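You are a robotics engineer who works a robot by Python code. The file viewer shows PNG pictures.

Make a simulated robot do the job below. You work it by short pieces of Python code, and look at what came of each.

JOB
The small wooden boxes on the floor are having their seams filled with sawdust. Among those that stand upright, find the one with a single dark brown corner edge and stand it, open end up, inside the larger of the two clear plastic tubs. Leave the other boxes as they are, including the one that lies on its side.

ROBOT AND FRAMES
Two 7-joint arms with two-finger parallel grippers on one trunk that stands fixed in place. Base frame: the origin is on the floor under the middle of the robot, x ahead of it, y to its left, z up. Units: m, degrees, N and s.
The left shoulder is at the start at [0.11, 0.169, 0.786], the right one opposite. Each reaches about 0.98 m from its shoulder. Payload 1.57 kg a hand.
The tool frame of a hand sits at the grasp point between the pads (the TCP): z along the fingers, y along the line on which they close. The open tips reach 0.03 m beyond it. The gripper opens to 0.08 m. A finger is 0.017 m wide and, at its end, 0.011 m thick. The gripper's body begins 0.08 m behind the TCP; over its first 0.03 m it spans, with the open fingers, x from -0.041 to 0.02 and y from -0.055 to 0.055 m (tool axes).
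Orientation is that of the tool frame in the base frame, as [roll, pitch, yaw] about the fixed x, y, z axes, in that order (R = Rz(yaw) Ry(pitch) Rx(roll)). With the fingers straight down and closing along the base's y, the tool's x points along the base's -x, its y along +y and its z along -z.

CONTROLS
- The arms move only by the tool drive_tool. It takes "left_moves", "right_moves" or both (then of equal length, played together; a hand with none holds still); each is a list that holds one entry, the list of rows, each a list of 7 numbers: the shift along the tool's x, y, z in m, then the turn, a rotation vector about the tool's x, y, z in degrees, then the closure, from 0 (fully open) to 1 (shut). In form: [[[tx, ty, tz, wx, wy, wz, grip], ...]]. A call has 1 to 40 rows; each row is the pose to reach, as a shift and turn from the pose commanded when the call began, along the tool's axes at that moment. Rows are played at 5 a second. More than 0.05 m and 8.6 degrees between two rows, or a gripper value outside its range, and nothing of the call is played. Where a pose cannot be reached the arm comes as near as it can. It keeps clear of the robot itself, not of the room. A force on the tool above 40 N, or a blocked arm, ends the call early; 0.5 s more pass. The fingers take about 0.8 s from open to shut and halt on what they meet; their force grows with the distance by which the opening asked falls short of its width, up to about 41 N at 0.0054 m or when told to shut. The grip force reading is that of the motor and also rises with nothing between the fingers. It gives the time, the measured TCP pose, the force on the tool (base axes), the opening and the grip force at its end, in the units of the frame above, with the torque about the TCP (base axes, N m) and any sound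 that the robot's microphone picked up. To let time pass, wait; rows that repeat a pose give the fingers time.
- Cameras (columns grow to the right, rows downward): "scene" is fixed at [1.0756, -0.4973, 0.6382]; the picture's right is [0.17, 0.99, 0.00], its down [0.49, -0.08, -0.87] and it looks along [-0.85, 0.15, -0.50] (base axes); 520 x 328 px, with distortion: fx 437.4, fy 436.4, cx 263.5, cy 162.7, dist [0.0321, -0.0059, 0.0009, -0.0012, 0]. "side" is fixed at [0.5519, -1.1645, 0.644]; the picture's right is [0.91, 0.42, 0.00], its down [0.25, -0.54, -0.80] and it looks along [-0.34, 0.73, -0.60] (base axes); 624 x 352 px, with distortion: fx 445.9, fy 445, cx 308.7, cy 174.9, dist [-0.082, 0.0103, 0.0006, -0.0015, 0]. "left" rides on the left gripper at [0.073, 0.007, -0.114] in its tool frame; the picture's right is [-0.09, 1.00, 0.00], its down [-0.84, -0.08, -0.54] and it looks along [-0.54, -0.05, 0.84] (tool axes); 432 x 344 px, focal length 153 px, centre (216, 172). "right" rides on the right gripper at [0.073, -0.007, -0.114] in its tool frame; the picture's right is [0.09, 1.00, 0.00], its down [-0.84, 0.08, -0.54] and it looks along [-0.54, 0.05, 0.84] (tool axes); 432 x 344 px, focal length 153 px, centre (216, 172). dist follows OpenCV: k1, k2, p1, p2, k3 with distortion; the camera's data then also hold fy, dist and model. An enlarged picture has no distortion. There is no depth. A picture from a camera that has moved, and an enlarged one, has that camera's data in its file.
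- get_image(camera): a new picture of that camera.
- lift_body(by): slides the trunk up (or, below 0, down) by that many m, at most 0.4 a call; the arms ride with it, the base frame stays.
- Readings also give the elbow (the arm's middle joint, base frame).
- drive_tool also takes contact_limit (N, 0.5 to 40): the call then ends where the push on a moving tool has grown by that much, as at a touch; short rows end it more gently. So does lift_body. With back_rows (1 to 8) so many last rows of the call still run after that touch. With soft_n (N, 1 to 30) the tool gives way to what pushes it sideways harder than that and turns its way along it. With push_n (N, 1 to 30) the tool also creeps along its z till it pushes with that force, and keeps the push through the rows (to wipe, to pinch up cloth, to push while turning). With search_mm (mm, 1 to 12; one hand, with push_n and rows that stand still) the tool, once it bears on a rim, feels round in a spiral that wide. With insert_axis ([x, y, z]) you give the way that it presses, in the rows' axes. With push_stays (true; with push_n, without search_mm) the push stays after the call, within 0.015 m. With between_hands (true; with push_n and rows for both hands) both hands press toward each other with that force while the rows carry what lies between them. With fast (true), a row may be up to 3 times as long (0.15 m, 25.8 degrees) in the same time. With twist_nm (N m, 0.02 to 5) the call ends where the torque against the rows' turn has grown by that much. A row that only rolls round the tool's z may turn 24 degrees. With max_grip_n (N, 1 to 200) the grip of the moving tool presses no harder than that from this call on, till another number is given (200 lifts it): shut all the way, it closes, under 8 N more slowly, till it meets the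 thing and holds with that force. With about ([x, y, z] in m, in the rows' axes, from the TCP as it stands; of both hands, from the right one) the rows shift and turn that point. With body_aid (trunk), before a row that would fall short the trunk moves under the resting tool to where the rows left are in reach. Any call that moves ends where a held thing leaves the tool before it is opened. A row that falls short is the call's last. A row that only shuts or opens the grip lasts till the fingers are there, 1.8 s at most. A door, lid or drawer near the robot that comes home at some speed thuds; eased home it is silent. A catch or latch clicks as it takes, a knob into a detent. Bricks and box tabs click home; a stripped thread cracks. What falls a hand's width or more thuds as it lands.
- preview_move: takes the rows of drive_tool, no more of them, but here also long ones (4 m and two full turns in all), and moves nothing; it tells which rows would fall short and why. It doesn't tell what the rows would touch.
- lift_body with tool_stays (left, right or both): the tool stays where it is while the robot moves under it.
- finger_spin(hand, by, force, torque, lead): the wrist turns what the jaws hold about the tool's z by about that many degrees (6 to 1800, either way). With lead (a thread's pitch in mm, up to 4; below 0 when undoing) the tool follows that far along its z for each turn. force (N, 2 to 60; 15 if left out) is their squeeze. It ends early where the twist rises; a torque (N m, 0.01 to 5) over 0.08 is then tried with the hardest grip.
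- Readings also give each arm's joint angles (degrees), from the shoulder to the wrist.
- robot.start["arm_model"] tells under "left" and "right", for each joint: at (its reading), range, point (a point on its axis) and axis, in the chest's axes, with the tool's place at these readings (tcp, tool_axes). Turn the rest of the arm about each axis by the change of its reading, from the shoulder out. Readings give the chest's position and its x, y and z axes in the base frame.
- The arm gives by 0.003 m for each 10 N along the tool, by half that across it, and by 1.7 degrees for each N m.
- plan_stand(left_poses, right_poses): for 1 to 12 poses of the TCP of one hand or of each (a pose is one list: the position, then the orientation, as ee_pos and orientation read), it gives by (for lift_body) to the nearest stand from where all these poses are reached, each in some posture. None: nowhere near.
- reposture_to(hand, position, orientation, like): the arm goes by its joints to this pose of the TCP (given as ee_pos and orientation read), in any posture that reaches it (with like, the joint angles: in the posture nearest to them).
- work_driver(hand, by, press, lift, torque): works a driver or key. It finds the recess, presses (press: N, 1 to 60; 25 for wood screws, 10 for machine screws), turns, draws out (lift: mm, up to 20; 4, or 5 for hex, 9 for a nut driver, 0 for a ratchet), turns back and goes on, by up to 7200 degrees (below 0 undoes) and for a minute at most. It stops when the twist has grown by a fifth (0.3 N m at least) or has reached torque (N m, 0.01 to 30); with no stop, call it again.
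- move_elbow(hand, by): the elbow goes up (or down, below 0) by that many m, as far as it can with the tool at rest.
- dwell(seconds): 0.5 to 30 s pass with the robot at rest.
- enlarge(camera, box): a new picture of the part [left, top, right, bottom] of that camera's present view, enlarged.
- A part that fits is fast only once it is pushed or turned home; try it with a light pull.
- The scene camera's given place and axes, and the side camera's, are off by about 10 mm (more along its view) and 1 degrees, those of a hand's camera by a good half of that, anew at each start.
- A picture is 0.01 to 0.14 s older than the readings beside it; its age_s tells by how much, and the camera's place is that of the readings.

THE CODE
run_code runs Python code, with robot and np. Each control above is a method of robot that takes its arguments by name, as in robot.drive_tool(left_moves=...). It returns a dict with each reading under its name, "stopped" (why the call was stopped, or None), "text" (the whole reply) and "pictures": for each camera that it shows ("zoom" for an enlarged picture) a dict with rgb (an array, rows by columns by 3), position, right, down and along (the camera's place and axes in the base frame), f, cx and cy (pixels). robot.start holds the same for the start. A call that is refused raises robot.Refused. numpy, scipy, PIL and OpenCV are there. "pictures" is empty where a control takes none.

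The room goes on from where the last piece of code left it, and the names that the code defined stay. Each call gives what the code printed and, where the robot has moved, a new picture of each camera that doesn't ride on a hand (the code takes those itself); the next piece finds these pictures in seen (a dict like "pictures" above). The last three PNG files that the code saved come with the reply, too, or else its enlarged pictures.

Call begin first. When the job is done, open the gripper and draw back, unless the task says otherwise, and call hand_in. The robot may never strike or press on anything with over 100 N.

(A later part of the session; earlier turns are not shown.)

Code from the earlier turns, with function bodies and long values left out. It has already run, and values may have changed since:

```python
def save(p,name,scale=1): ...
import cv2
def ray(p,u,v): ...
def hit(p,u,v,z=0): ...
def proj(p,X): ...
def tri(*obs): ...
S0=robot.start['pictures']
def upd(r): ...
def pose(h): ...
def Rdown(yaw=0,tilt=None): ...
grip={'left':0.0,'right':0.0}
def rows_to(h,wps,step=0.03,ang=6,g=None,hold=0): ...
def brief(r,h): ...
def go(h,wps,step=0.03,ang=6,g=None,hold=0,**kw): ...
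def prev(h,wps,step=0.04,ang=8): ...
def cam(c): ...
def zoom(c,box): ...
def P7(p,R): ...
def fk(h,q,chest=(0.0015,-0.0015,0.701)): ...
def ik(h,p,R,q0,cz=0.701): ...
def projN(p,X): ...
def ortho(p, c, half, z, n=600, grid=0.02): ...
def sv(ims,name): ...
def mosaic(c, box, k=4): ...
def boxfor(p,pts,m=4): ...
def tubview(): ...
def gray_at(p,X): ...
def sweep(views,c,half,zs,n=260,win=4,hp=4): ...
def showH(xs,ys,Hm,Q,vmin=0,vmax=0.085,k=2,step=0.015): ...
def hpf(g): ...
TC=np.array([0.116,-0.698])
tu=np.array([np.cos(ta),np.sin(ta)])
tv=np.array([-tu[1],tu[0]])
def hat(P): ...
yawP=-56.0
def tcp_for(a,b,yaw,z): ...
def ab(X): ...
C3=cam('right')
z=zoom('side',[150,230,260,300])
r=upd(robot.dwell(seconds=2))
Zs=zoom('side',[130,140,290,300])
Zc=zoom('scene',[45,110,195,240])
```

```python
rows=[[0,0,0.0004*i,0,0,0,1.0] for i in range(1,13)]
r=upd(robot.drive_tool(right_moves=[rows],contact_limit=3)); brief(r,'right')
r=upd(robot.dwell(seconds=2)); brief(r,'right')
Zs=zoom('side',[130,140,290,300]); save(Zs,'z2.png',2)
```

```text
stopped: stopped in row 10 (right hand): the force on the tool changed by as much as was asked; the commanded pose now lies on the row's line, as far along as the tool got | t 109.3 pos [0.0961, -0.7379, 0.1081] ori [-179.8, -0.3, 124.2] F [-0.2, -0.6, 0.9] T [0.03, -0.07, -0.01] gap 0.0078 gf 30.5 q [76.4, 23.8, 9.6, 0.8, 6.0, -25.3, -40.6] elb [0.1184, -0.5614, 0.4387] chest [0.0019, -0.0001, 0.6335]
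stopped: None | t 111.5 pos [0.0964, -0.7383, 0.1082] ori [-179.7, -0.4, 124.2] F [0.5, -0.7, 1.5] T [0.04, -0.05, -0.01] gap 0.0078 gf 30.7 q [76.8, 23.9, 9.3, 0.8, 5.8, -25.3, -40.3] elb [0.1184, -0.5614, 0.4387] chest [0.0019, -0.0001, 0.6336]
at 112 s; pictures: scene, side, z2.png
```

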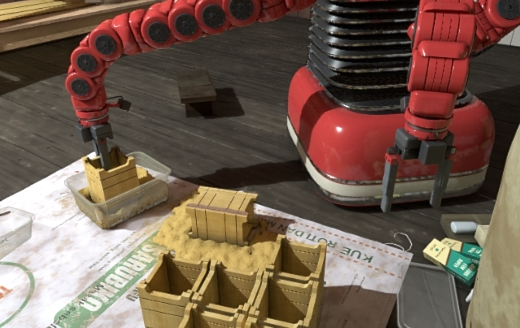

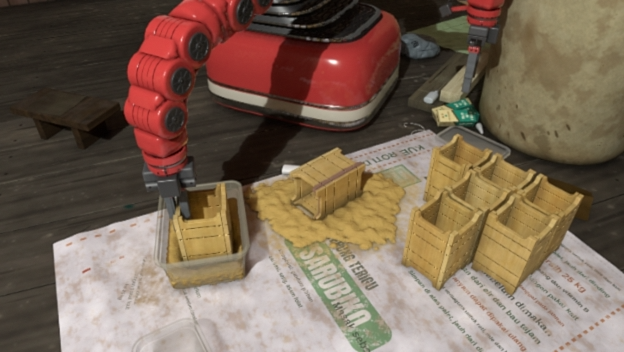

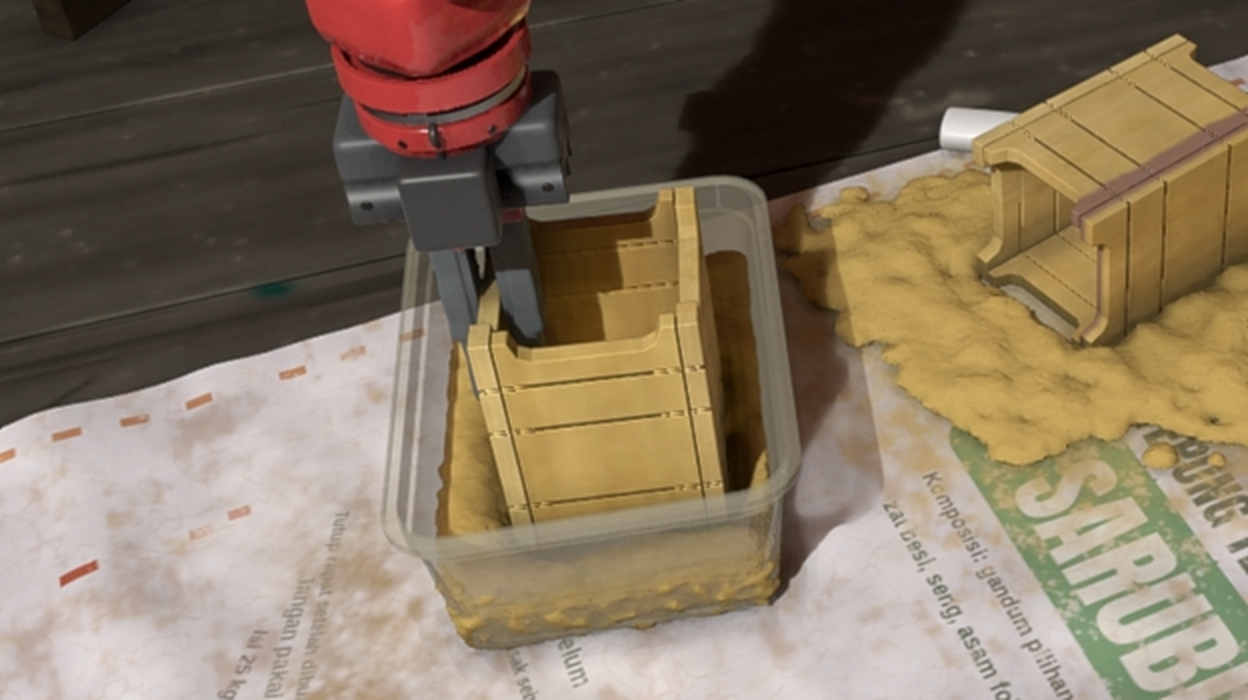

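```python
rows=[[0,0,0,0,0,0,g] for g in (0.95,0.9,0.87,0.84,0.8,0.77,0.74,0.74,0.74)]
r=upd(robot.drive_tool(right_moves=[rows])); grip['right']=0.74; brief(r,'right')
r=upd(robot.dwell(seconds=1.5)); brief(r,'right')
C4=mosaic('right',[150,60,400,240],3); save(C4,'r.png',1.4)
Zs=zoom('side',[130,140,290,300]); save(Zs,'z2.png',2)
```

```text
stopped: None | t 118.3 pos [0.0969, -0.7379, 0.1073] ori [-179.8, 0.2, 124.2] F [0.6, -0.3, 0.5] T [0.01, -0.02, 0.02] gap 0.0205 gf 0.0 q [75.0, 23.7, 10.6, 0.8, 6.9, -25.2, -41.1] elb [0.1167, -0.557, 0.4421] chest [0.0019, -0.0002, 0.6336]
stopped: None | t 120.0 pos [0.097, -0.7384, 0.1068] ori [-179.8, 0.2, 124.2] F [-0.2, -0.9, -0.2] T [-0.02, -0.02, 0.01] gap 0.0205 gf 0.0 q [75.7, 23.8, 10.1, 0.8, 6.6, -25.1, -40.9] elb [0.1183, -0.5606, 0.44] chest [0.0019, -0.0002, 0.6336]
at 122 s; pictures: scene, side, r.png, z2.png
```

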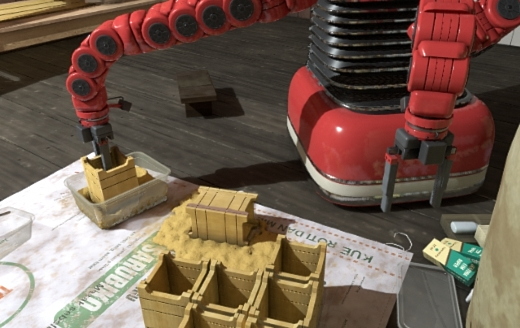

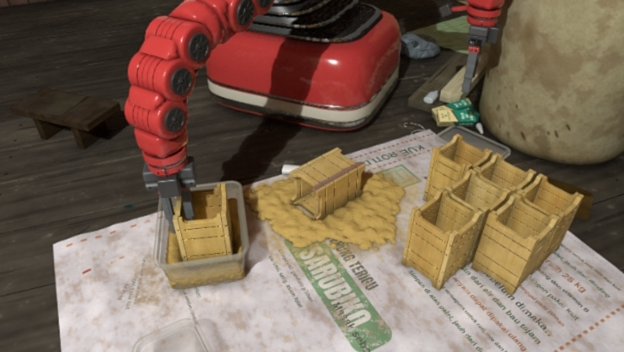

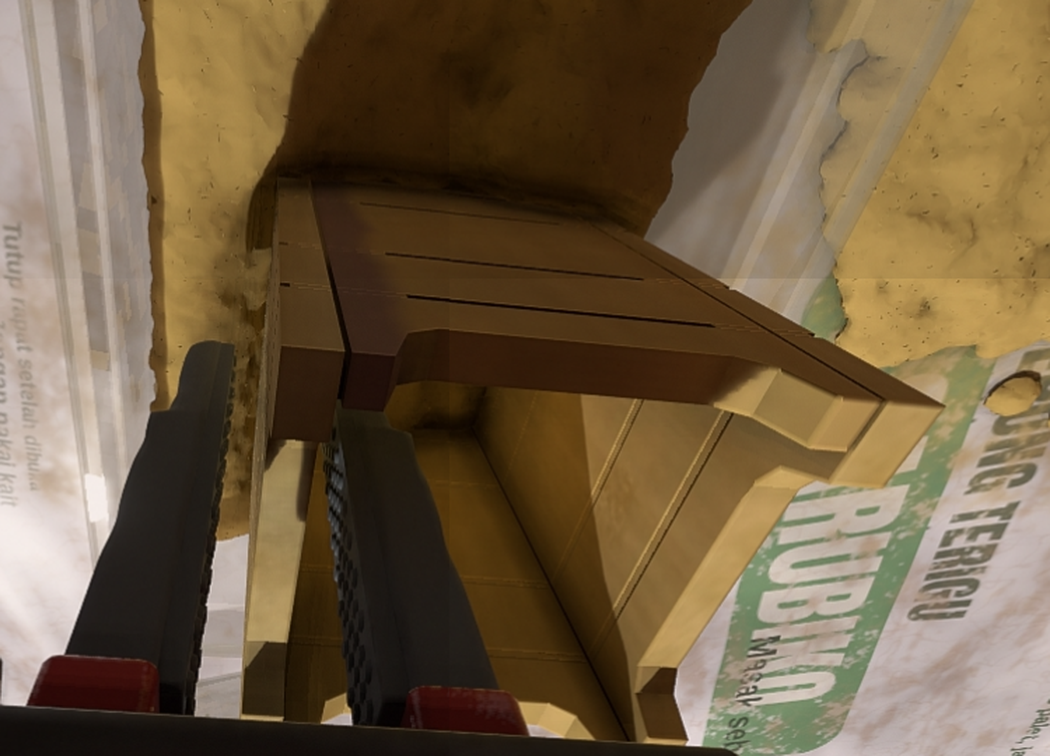

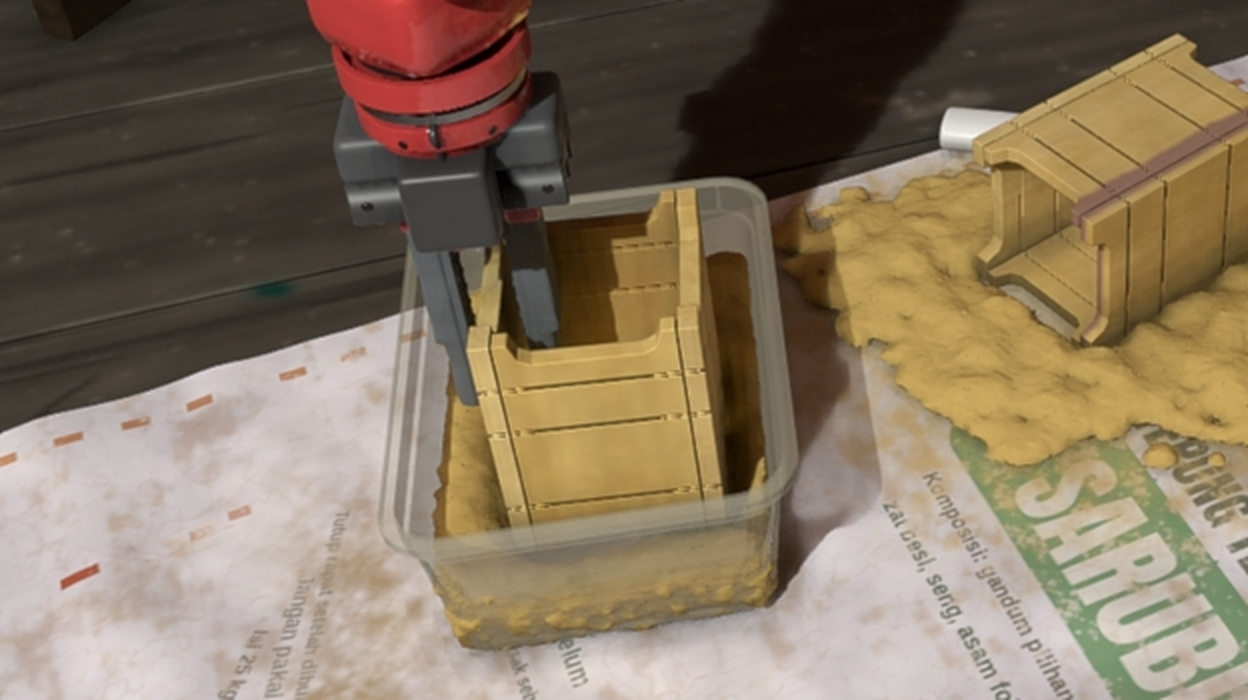

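```python
p0,R0=pose('right')
r=go('right',[(np.r_[p0[:2],0.195],None)],step=0.005,hold=1,contact_limit=3)
if r['stopped'] is None:
    r=upd(robot.lift_body(by=0.11)); brief(r,'right'); print(r['left_ee_pos'])
    r=upd(robot.drive_tool(right_moves=[[[0,0,0,0,0,0,0.0]]])); grip['right']=0.0; brief(r,'right')
    r=upd(robot.dwell(seconds=3))
    C5=cam('right'); save(C5,'r.png',2.5)
    Zs=zoom('side',[130,140,290,300]); save(Zs,'z2.png',2)
    Zc=zoom('scene',[45,110,195,240]); save(Zc,'z3.png',2)
```

```text
stopped: None | t 129.7 pos [0.0962, -0.7385, 0.1958] ori [-179.8, 0.2, 124.2] F [-0.4, 0.0, 0.4] T [-0.01, 0.02, 0.01] gap 0.0205 gf 0.1 q [56.0, 24.6, 23.6, 3.2, 11.9, -30.4, -45.9] elb [0.136, -0.5483, 0.4857] chest [0.002, -0.0001, 0.6336]
stopped: None | t 132.0 pos [0.0966, -0.7383, 0.3054] ori [-179.8, 0.2, 124.2] F [-0.2, -0.1, -1.1] T [-0.02, 0.0, -0.01] gap 0.0205 gf 0.0 q [56.0, 24.3, 23.7, 3.8, 12.6, -30.9, -45.6] elb [0.1335, -0.546, 0.5921] chest [0.0004, -0.0011, 0.7395]
[0.4937, -0.146, 0.3304]
stopped: None | t 133.2 pos [0.0966, -0.7383, 0.3053] ori [-179.8, -0.1, 124.3] F [-0.8, 0.0, -0.1] T [-0.01, -0.02, -0.01] gap 0.0798 gf 0.0 q [56.3, 24.3, 23.5, 3.8, 12.4, -31.0, -45.5] elb [0.1361, -0.5474, 0.5925] chest [0.0005, -0.0011, 0.7396]
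at 138 s; pictures: scene, side, r.png, z2.png, z3.png
```

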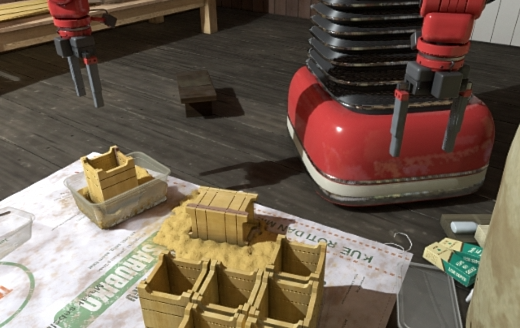

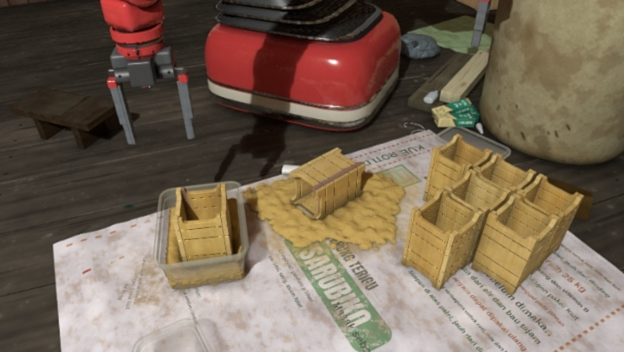

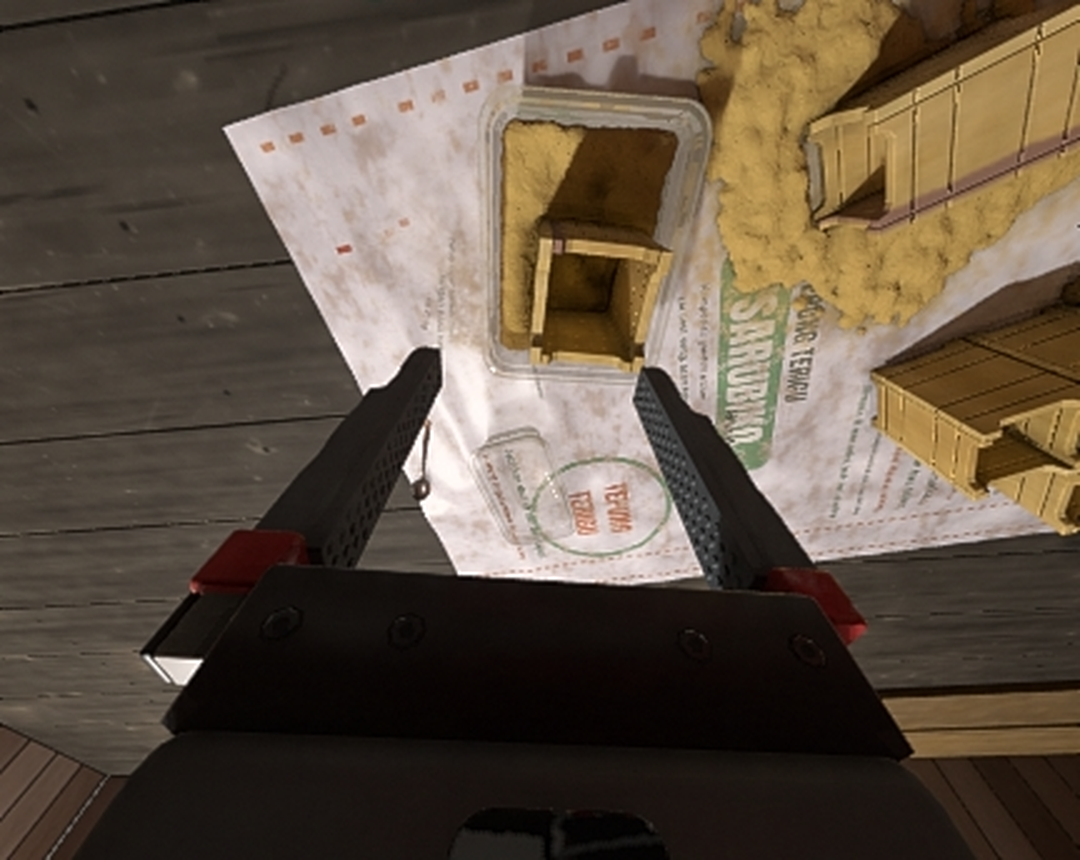

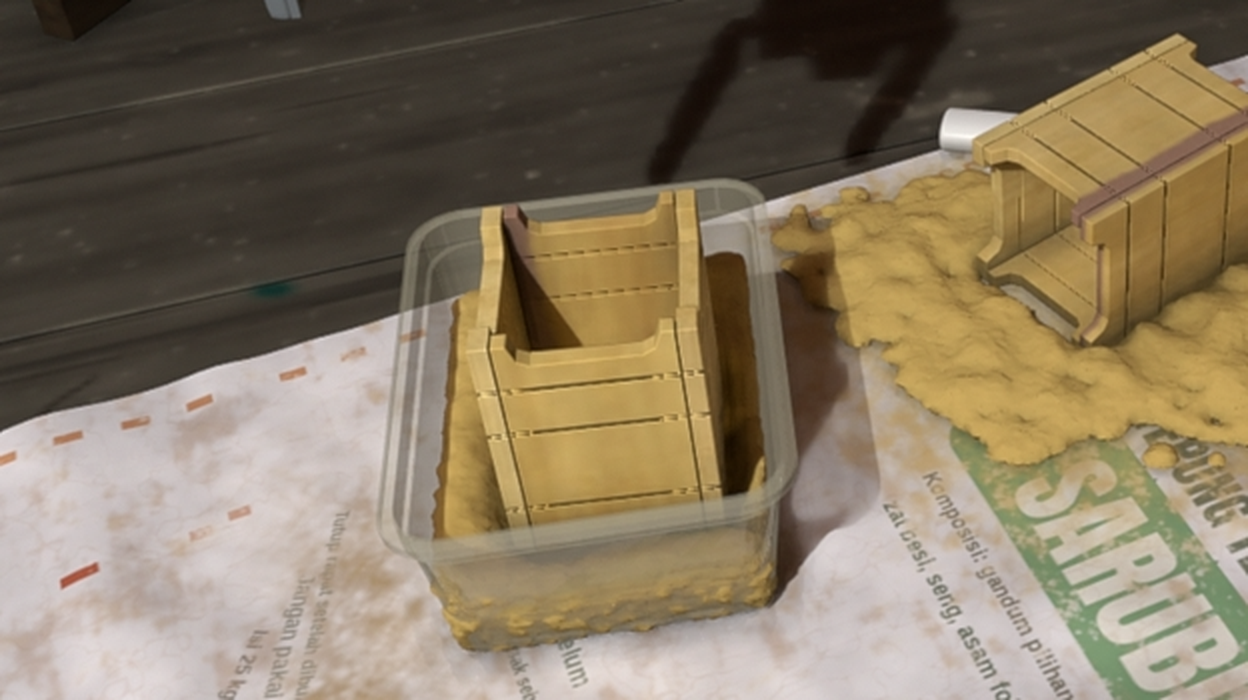

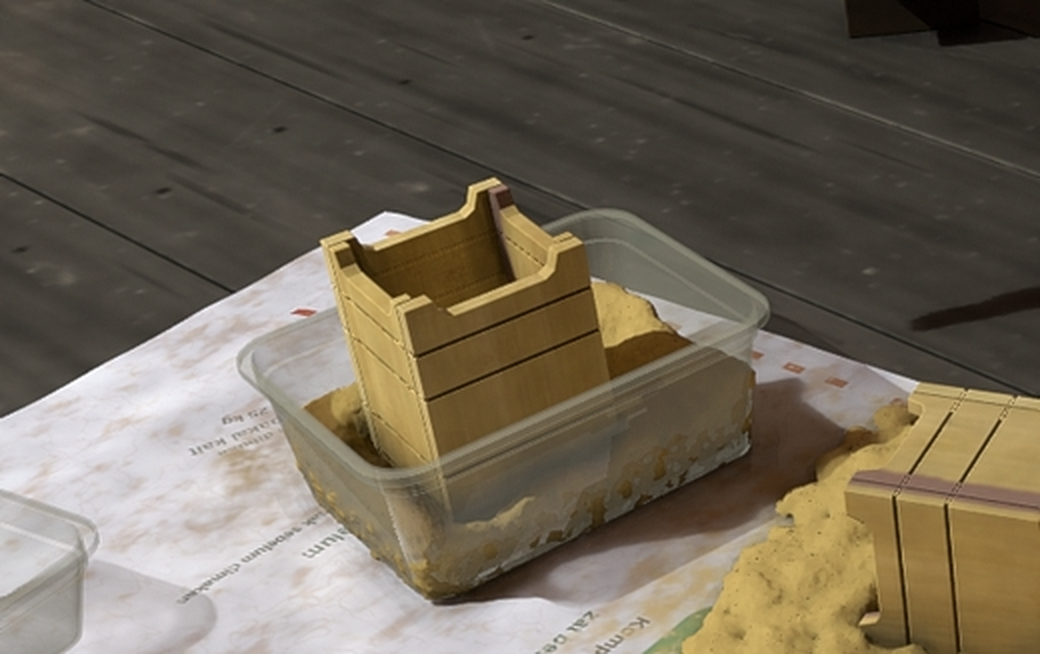

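```python
for n,(a,b) in dict(far_left=((404,307),(698,324)),far_right=((320,243),(468,349)),near_left=((584,240),(696,191)),near_right=((494,178),(482,208))).items():
    print(n,ab(tri((Zc,a[0]/2,a[1]/2),(Zs,b[0]/2,b[1]/2))[0]))
r=upd(robot.dwell(seconds=8))
Zs2=zoom('side',[130,140,290,300])
S1=cam('side')
def gr(p): return cv2.cvtColor(np.ascontiguousarray(p['rgb']).astype(np.uint8),cv2.COLOR_RGB2GRAY).astype(np.float32)
print('tub+box shift px',cv2.phaseCorrelate(gr(Zs)[85:330,185:400].copy(),gr(Zs2)[85:330,185:400].copy()))
a,b=gr(S0['side']),gr(S1); d=np.abs(a/a.mean()-b/b.mean())
sv([np.asarray(S1['rgb']).astype(np.uint8),np.dstack([np.clip(d*400,0,255).astype(np.uint8)]*3)],'d.png')
z=zoom('side',[390,120,600,305]); save(z,'z2.png',2)
```

```text
far_left [0.0583 0.049  0.1397]
far_right [ 0.0563 -0.0389  0.1372]
near_left [-0.0298  0.0499  0.1386]
near_right [-0.0324 -0.0392  0.1382]
tub+box shift px ((-0.1288645630796168, -0.1434866935029646), 0.951047102468985)
at 150 s; pictures: scene, side, d.png, z2.png
```

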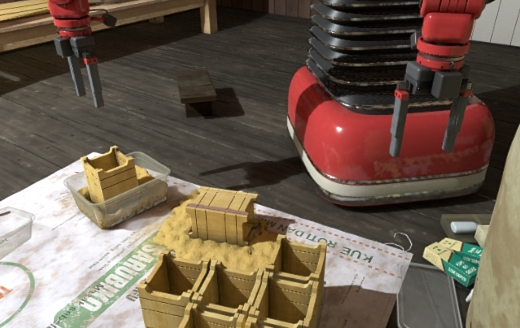

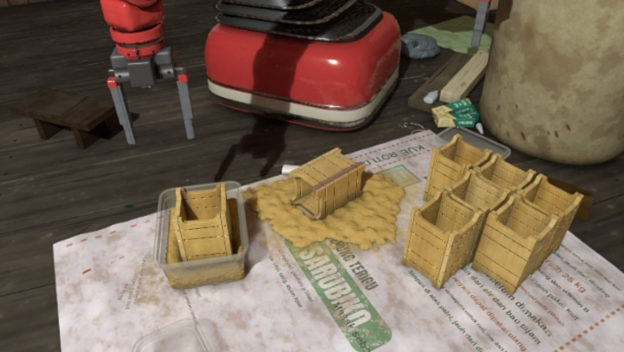

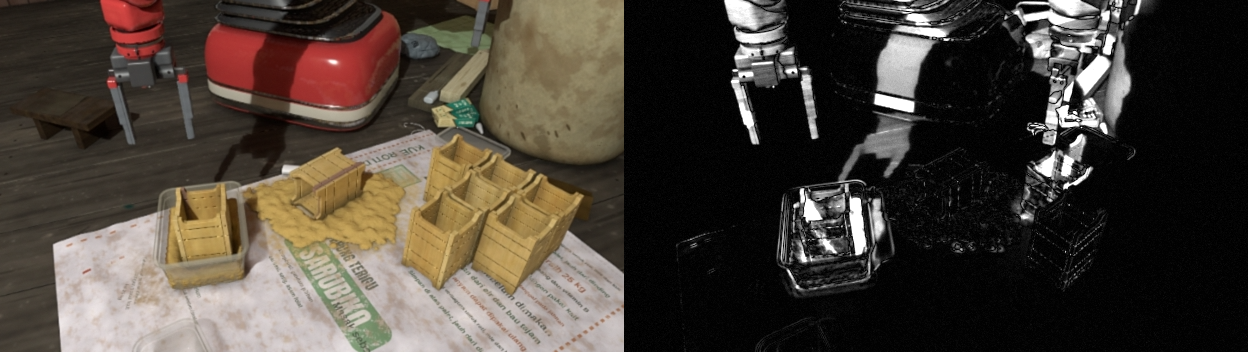

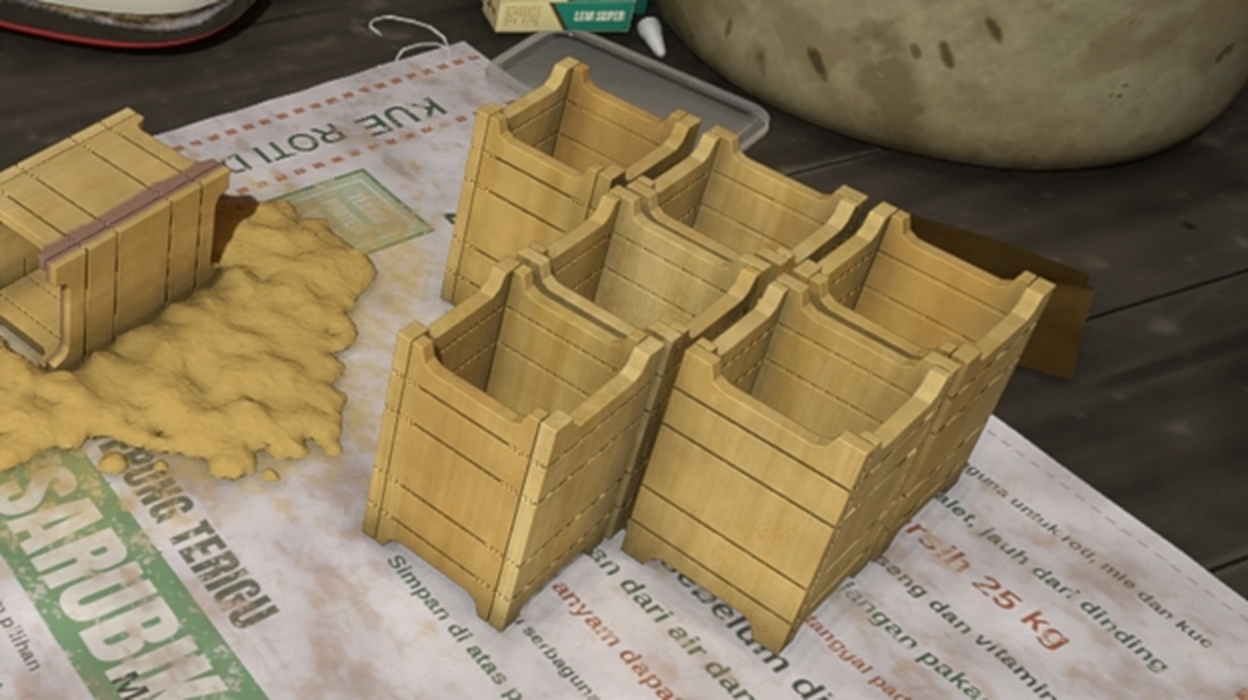

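Request:
hand_in()

```text
Handed in.
```

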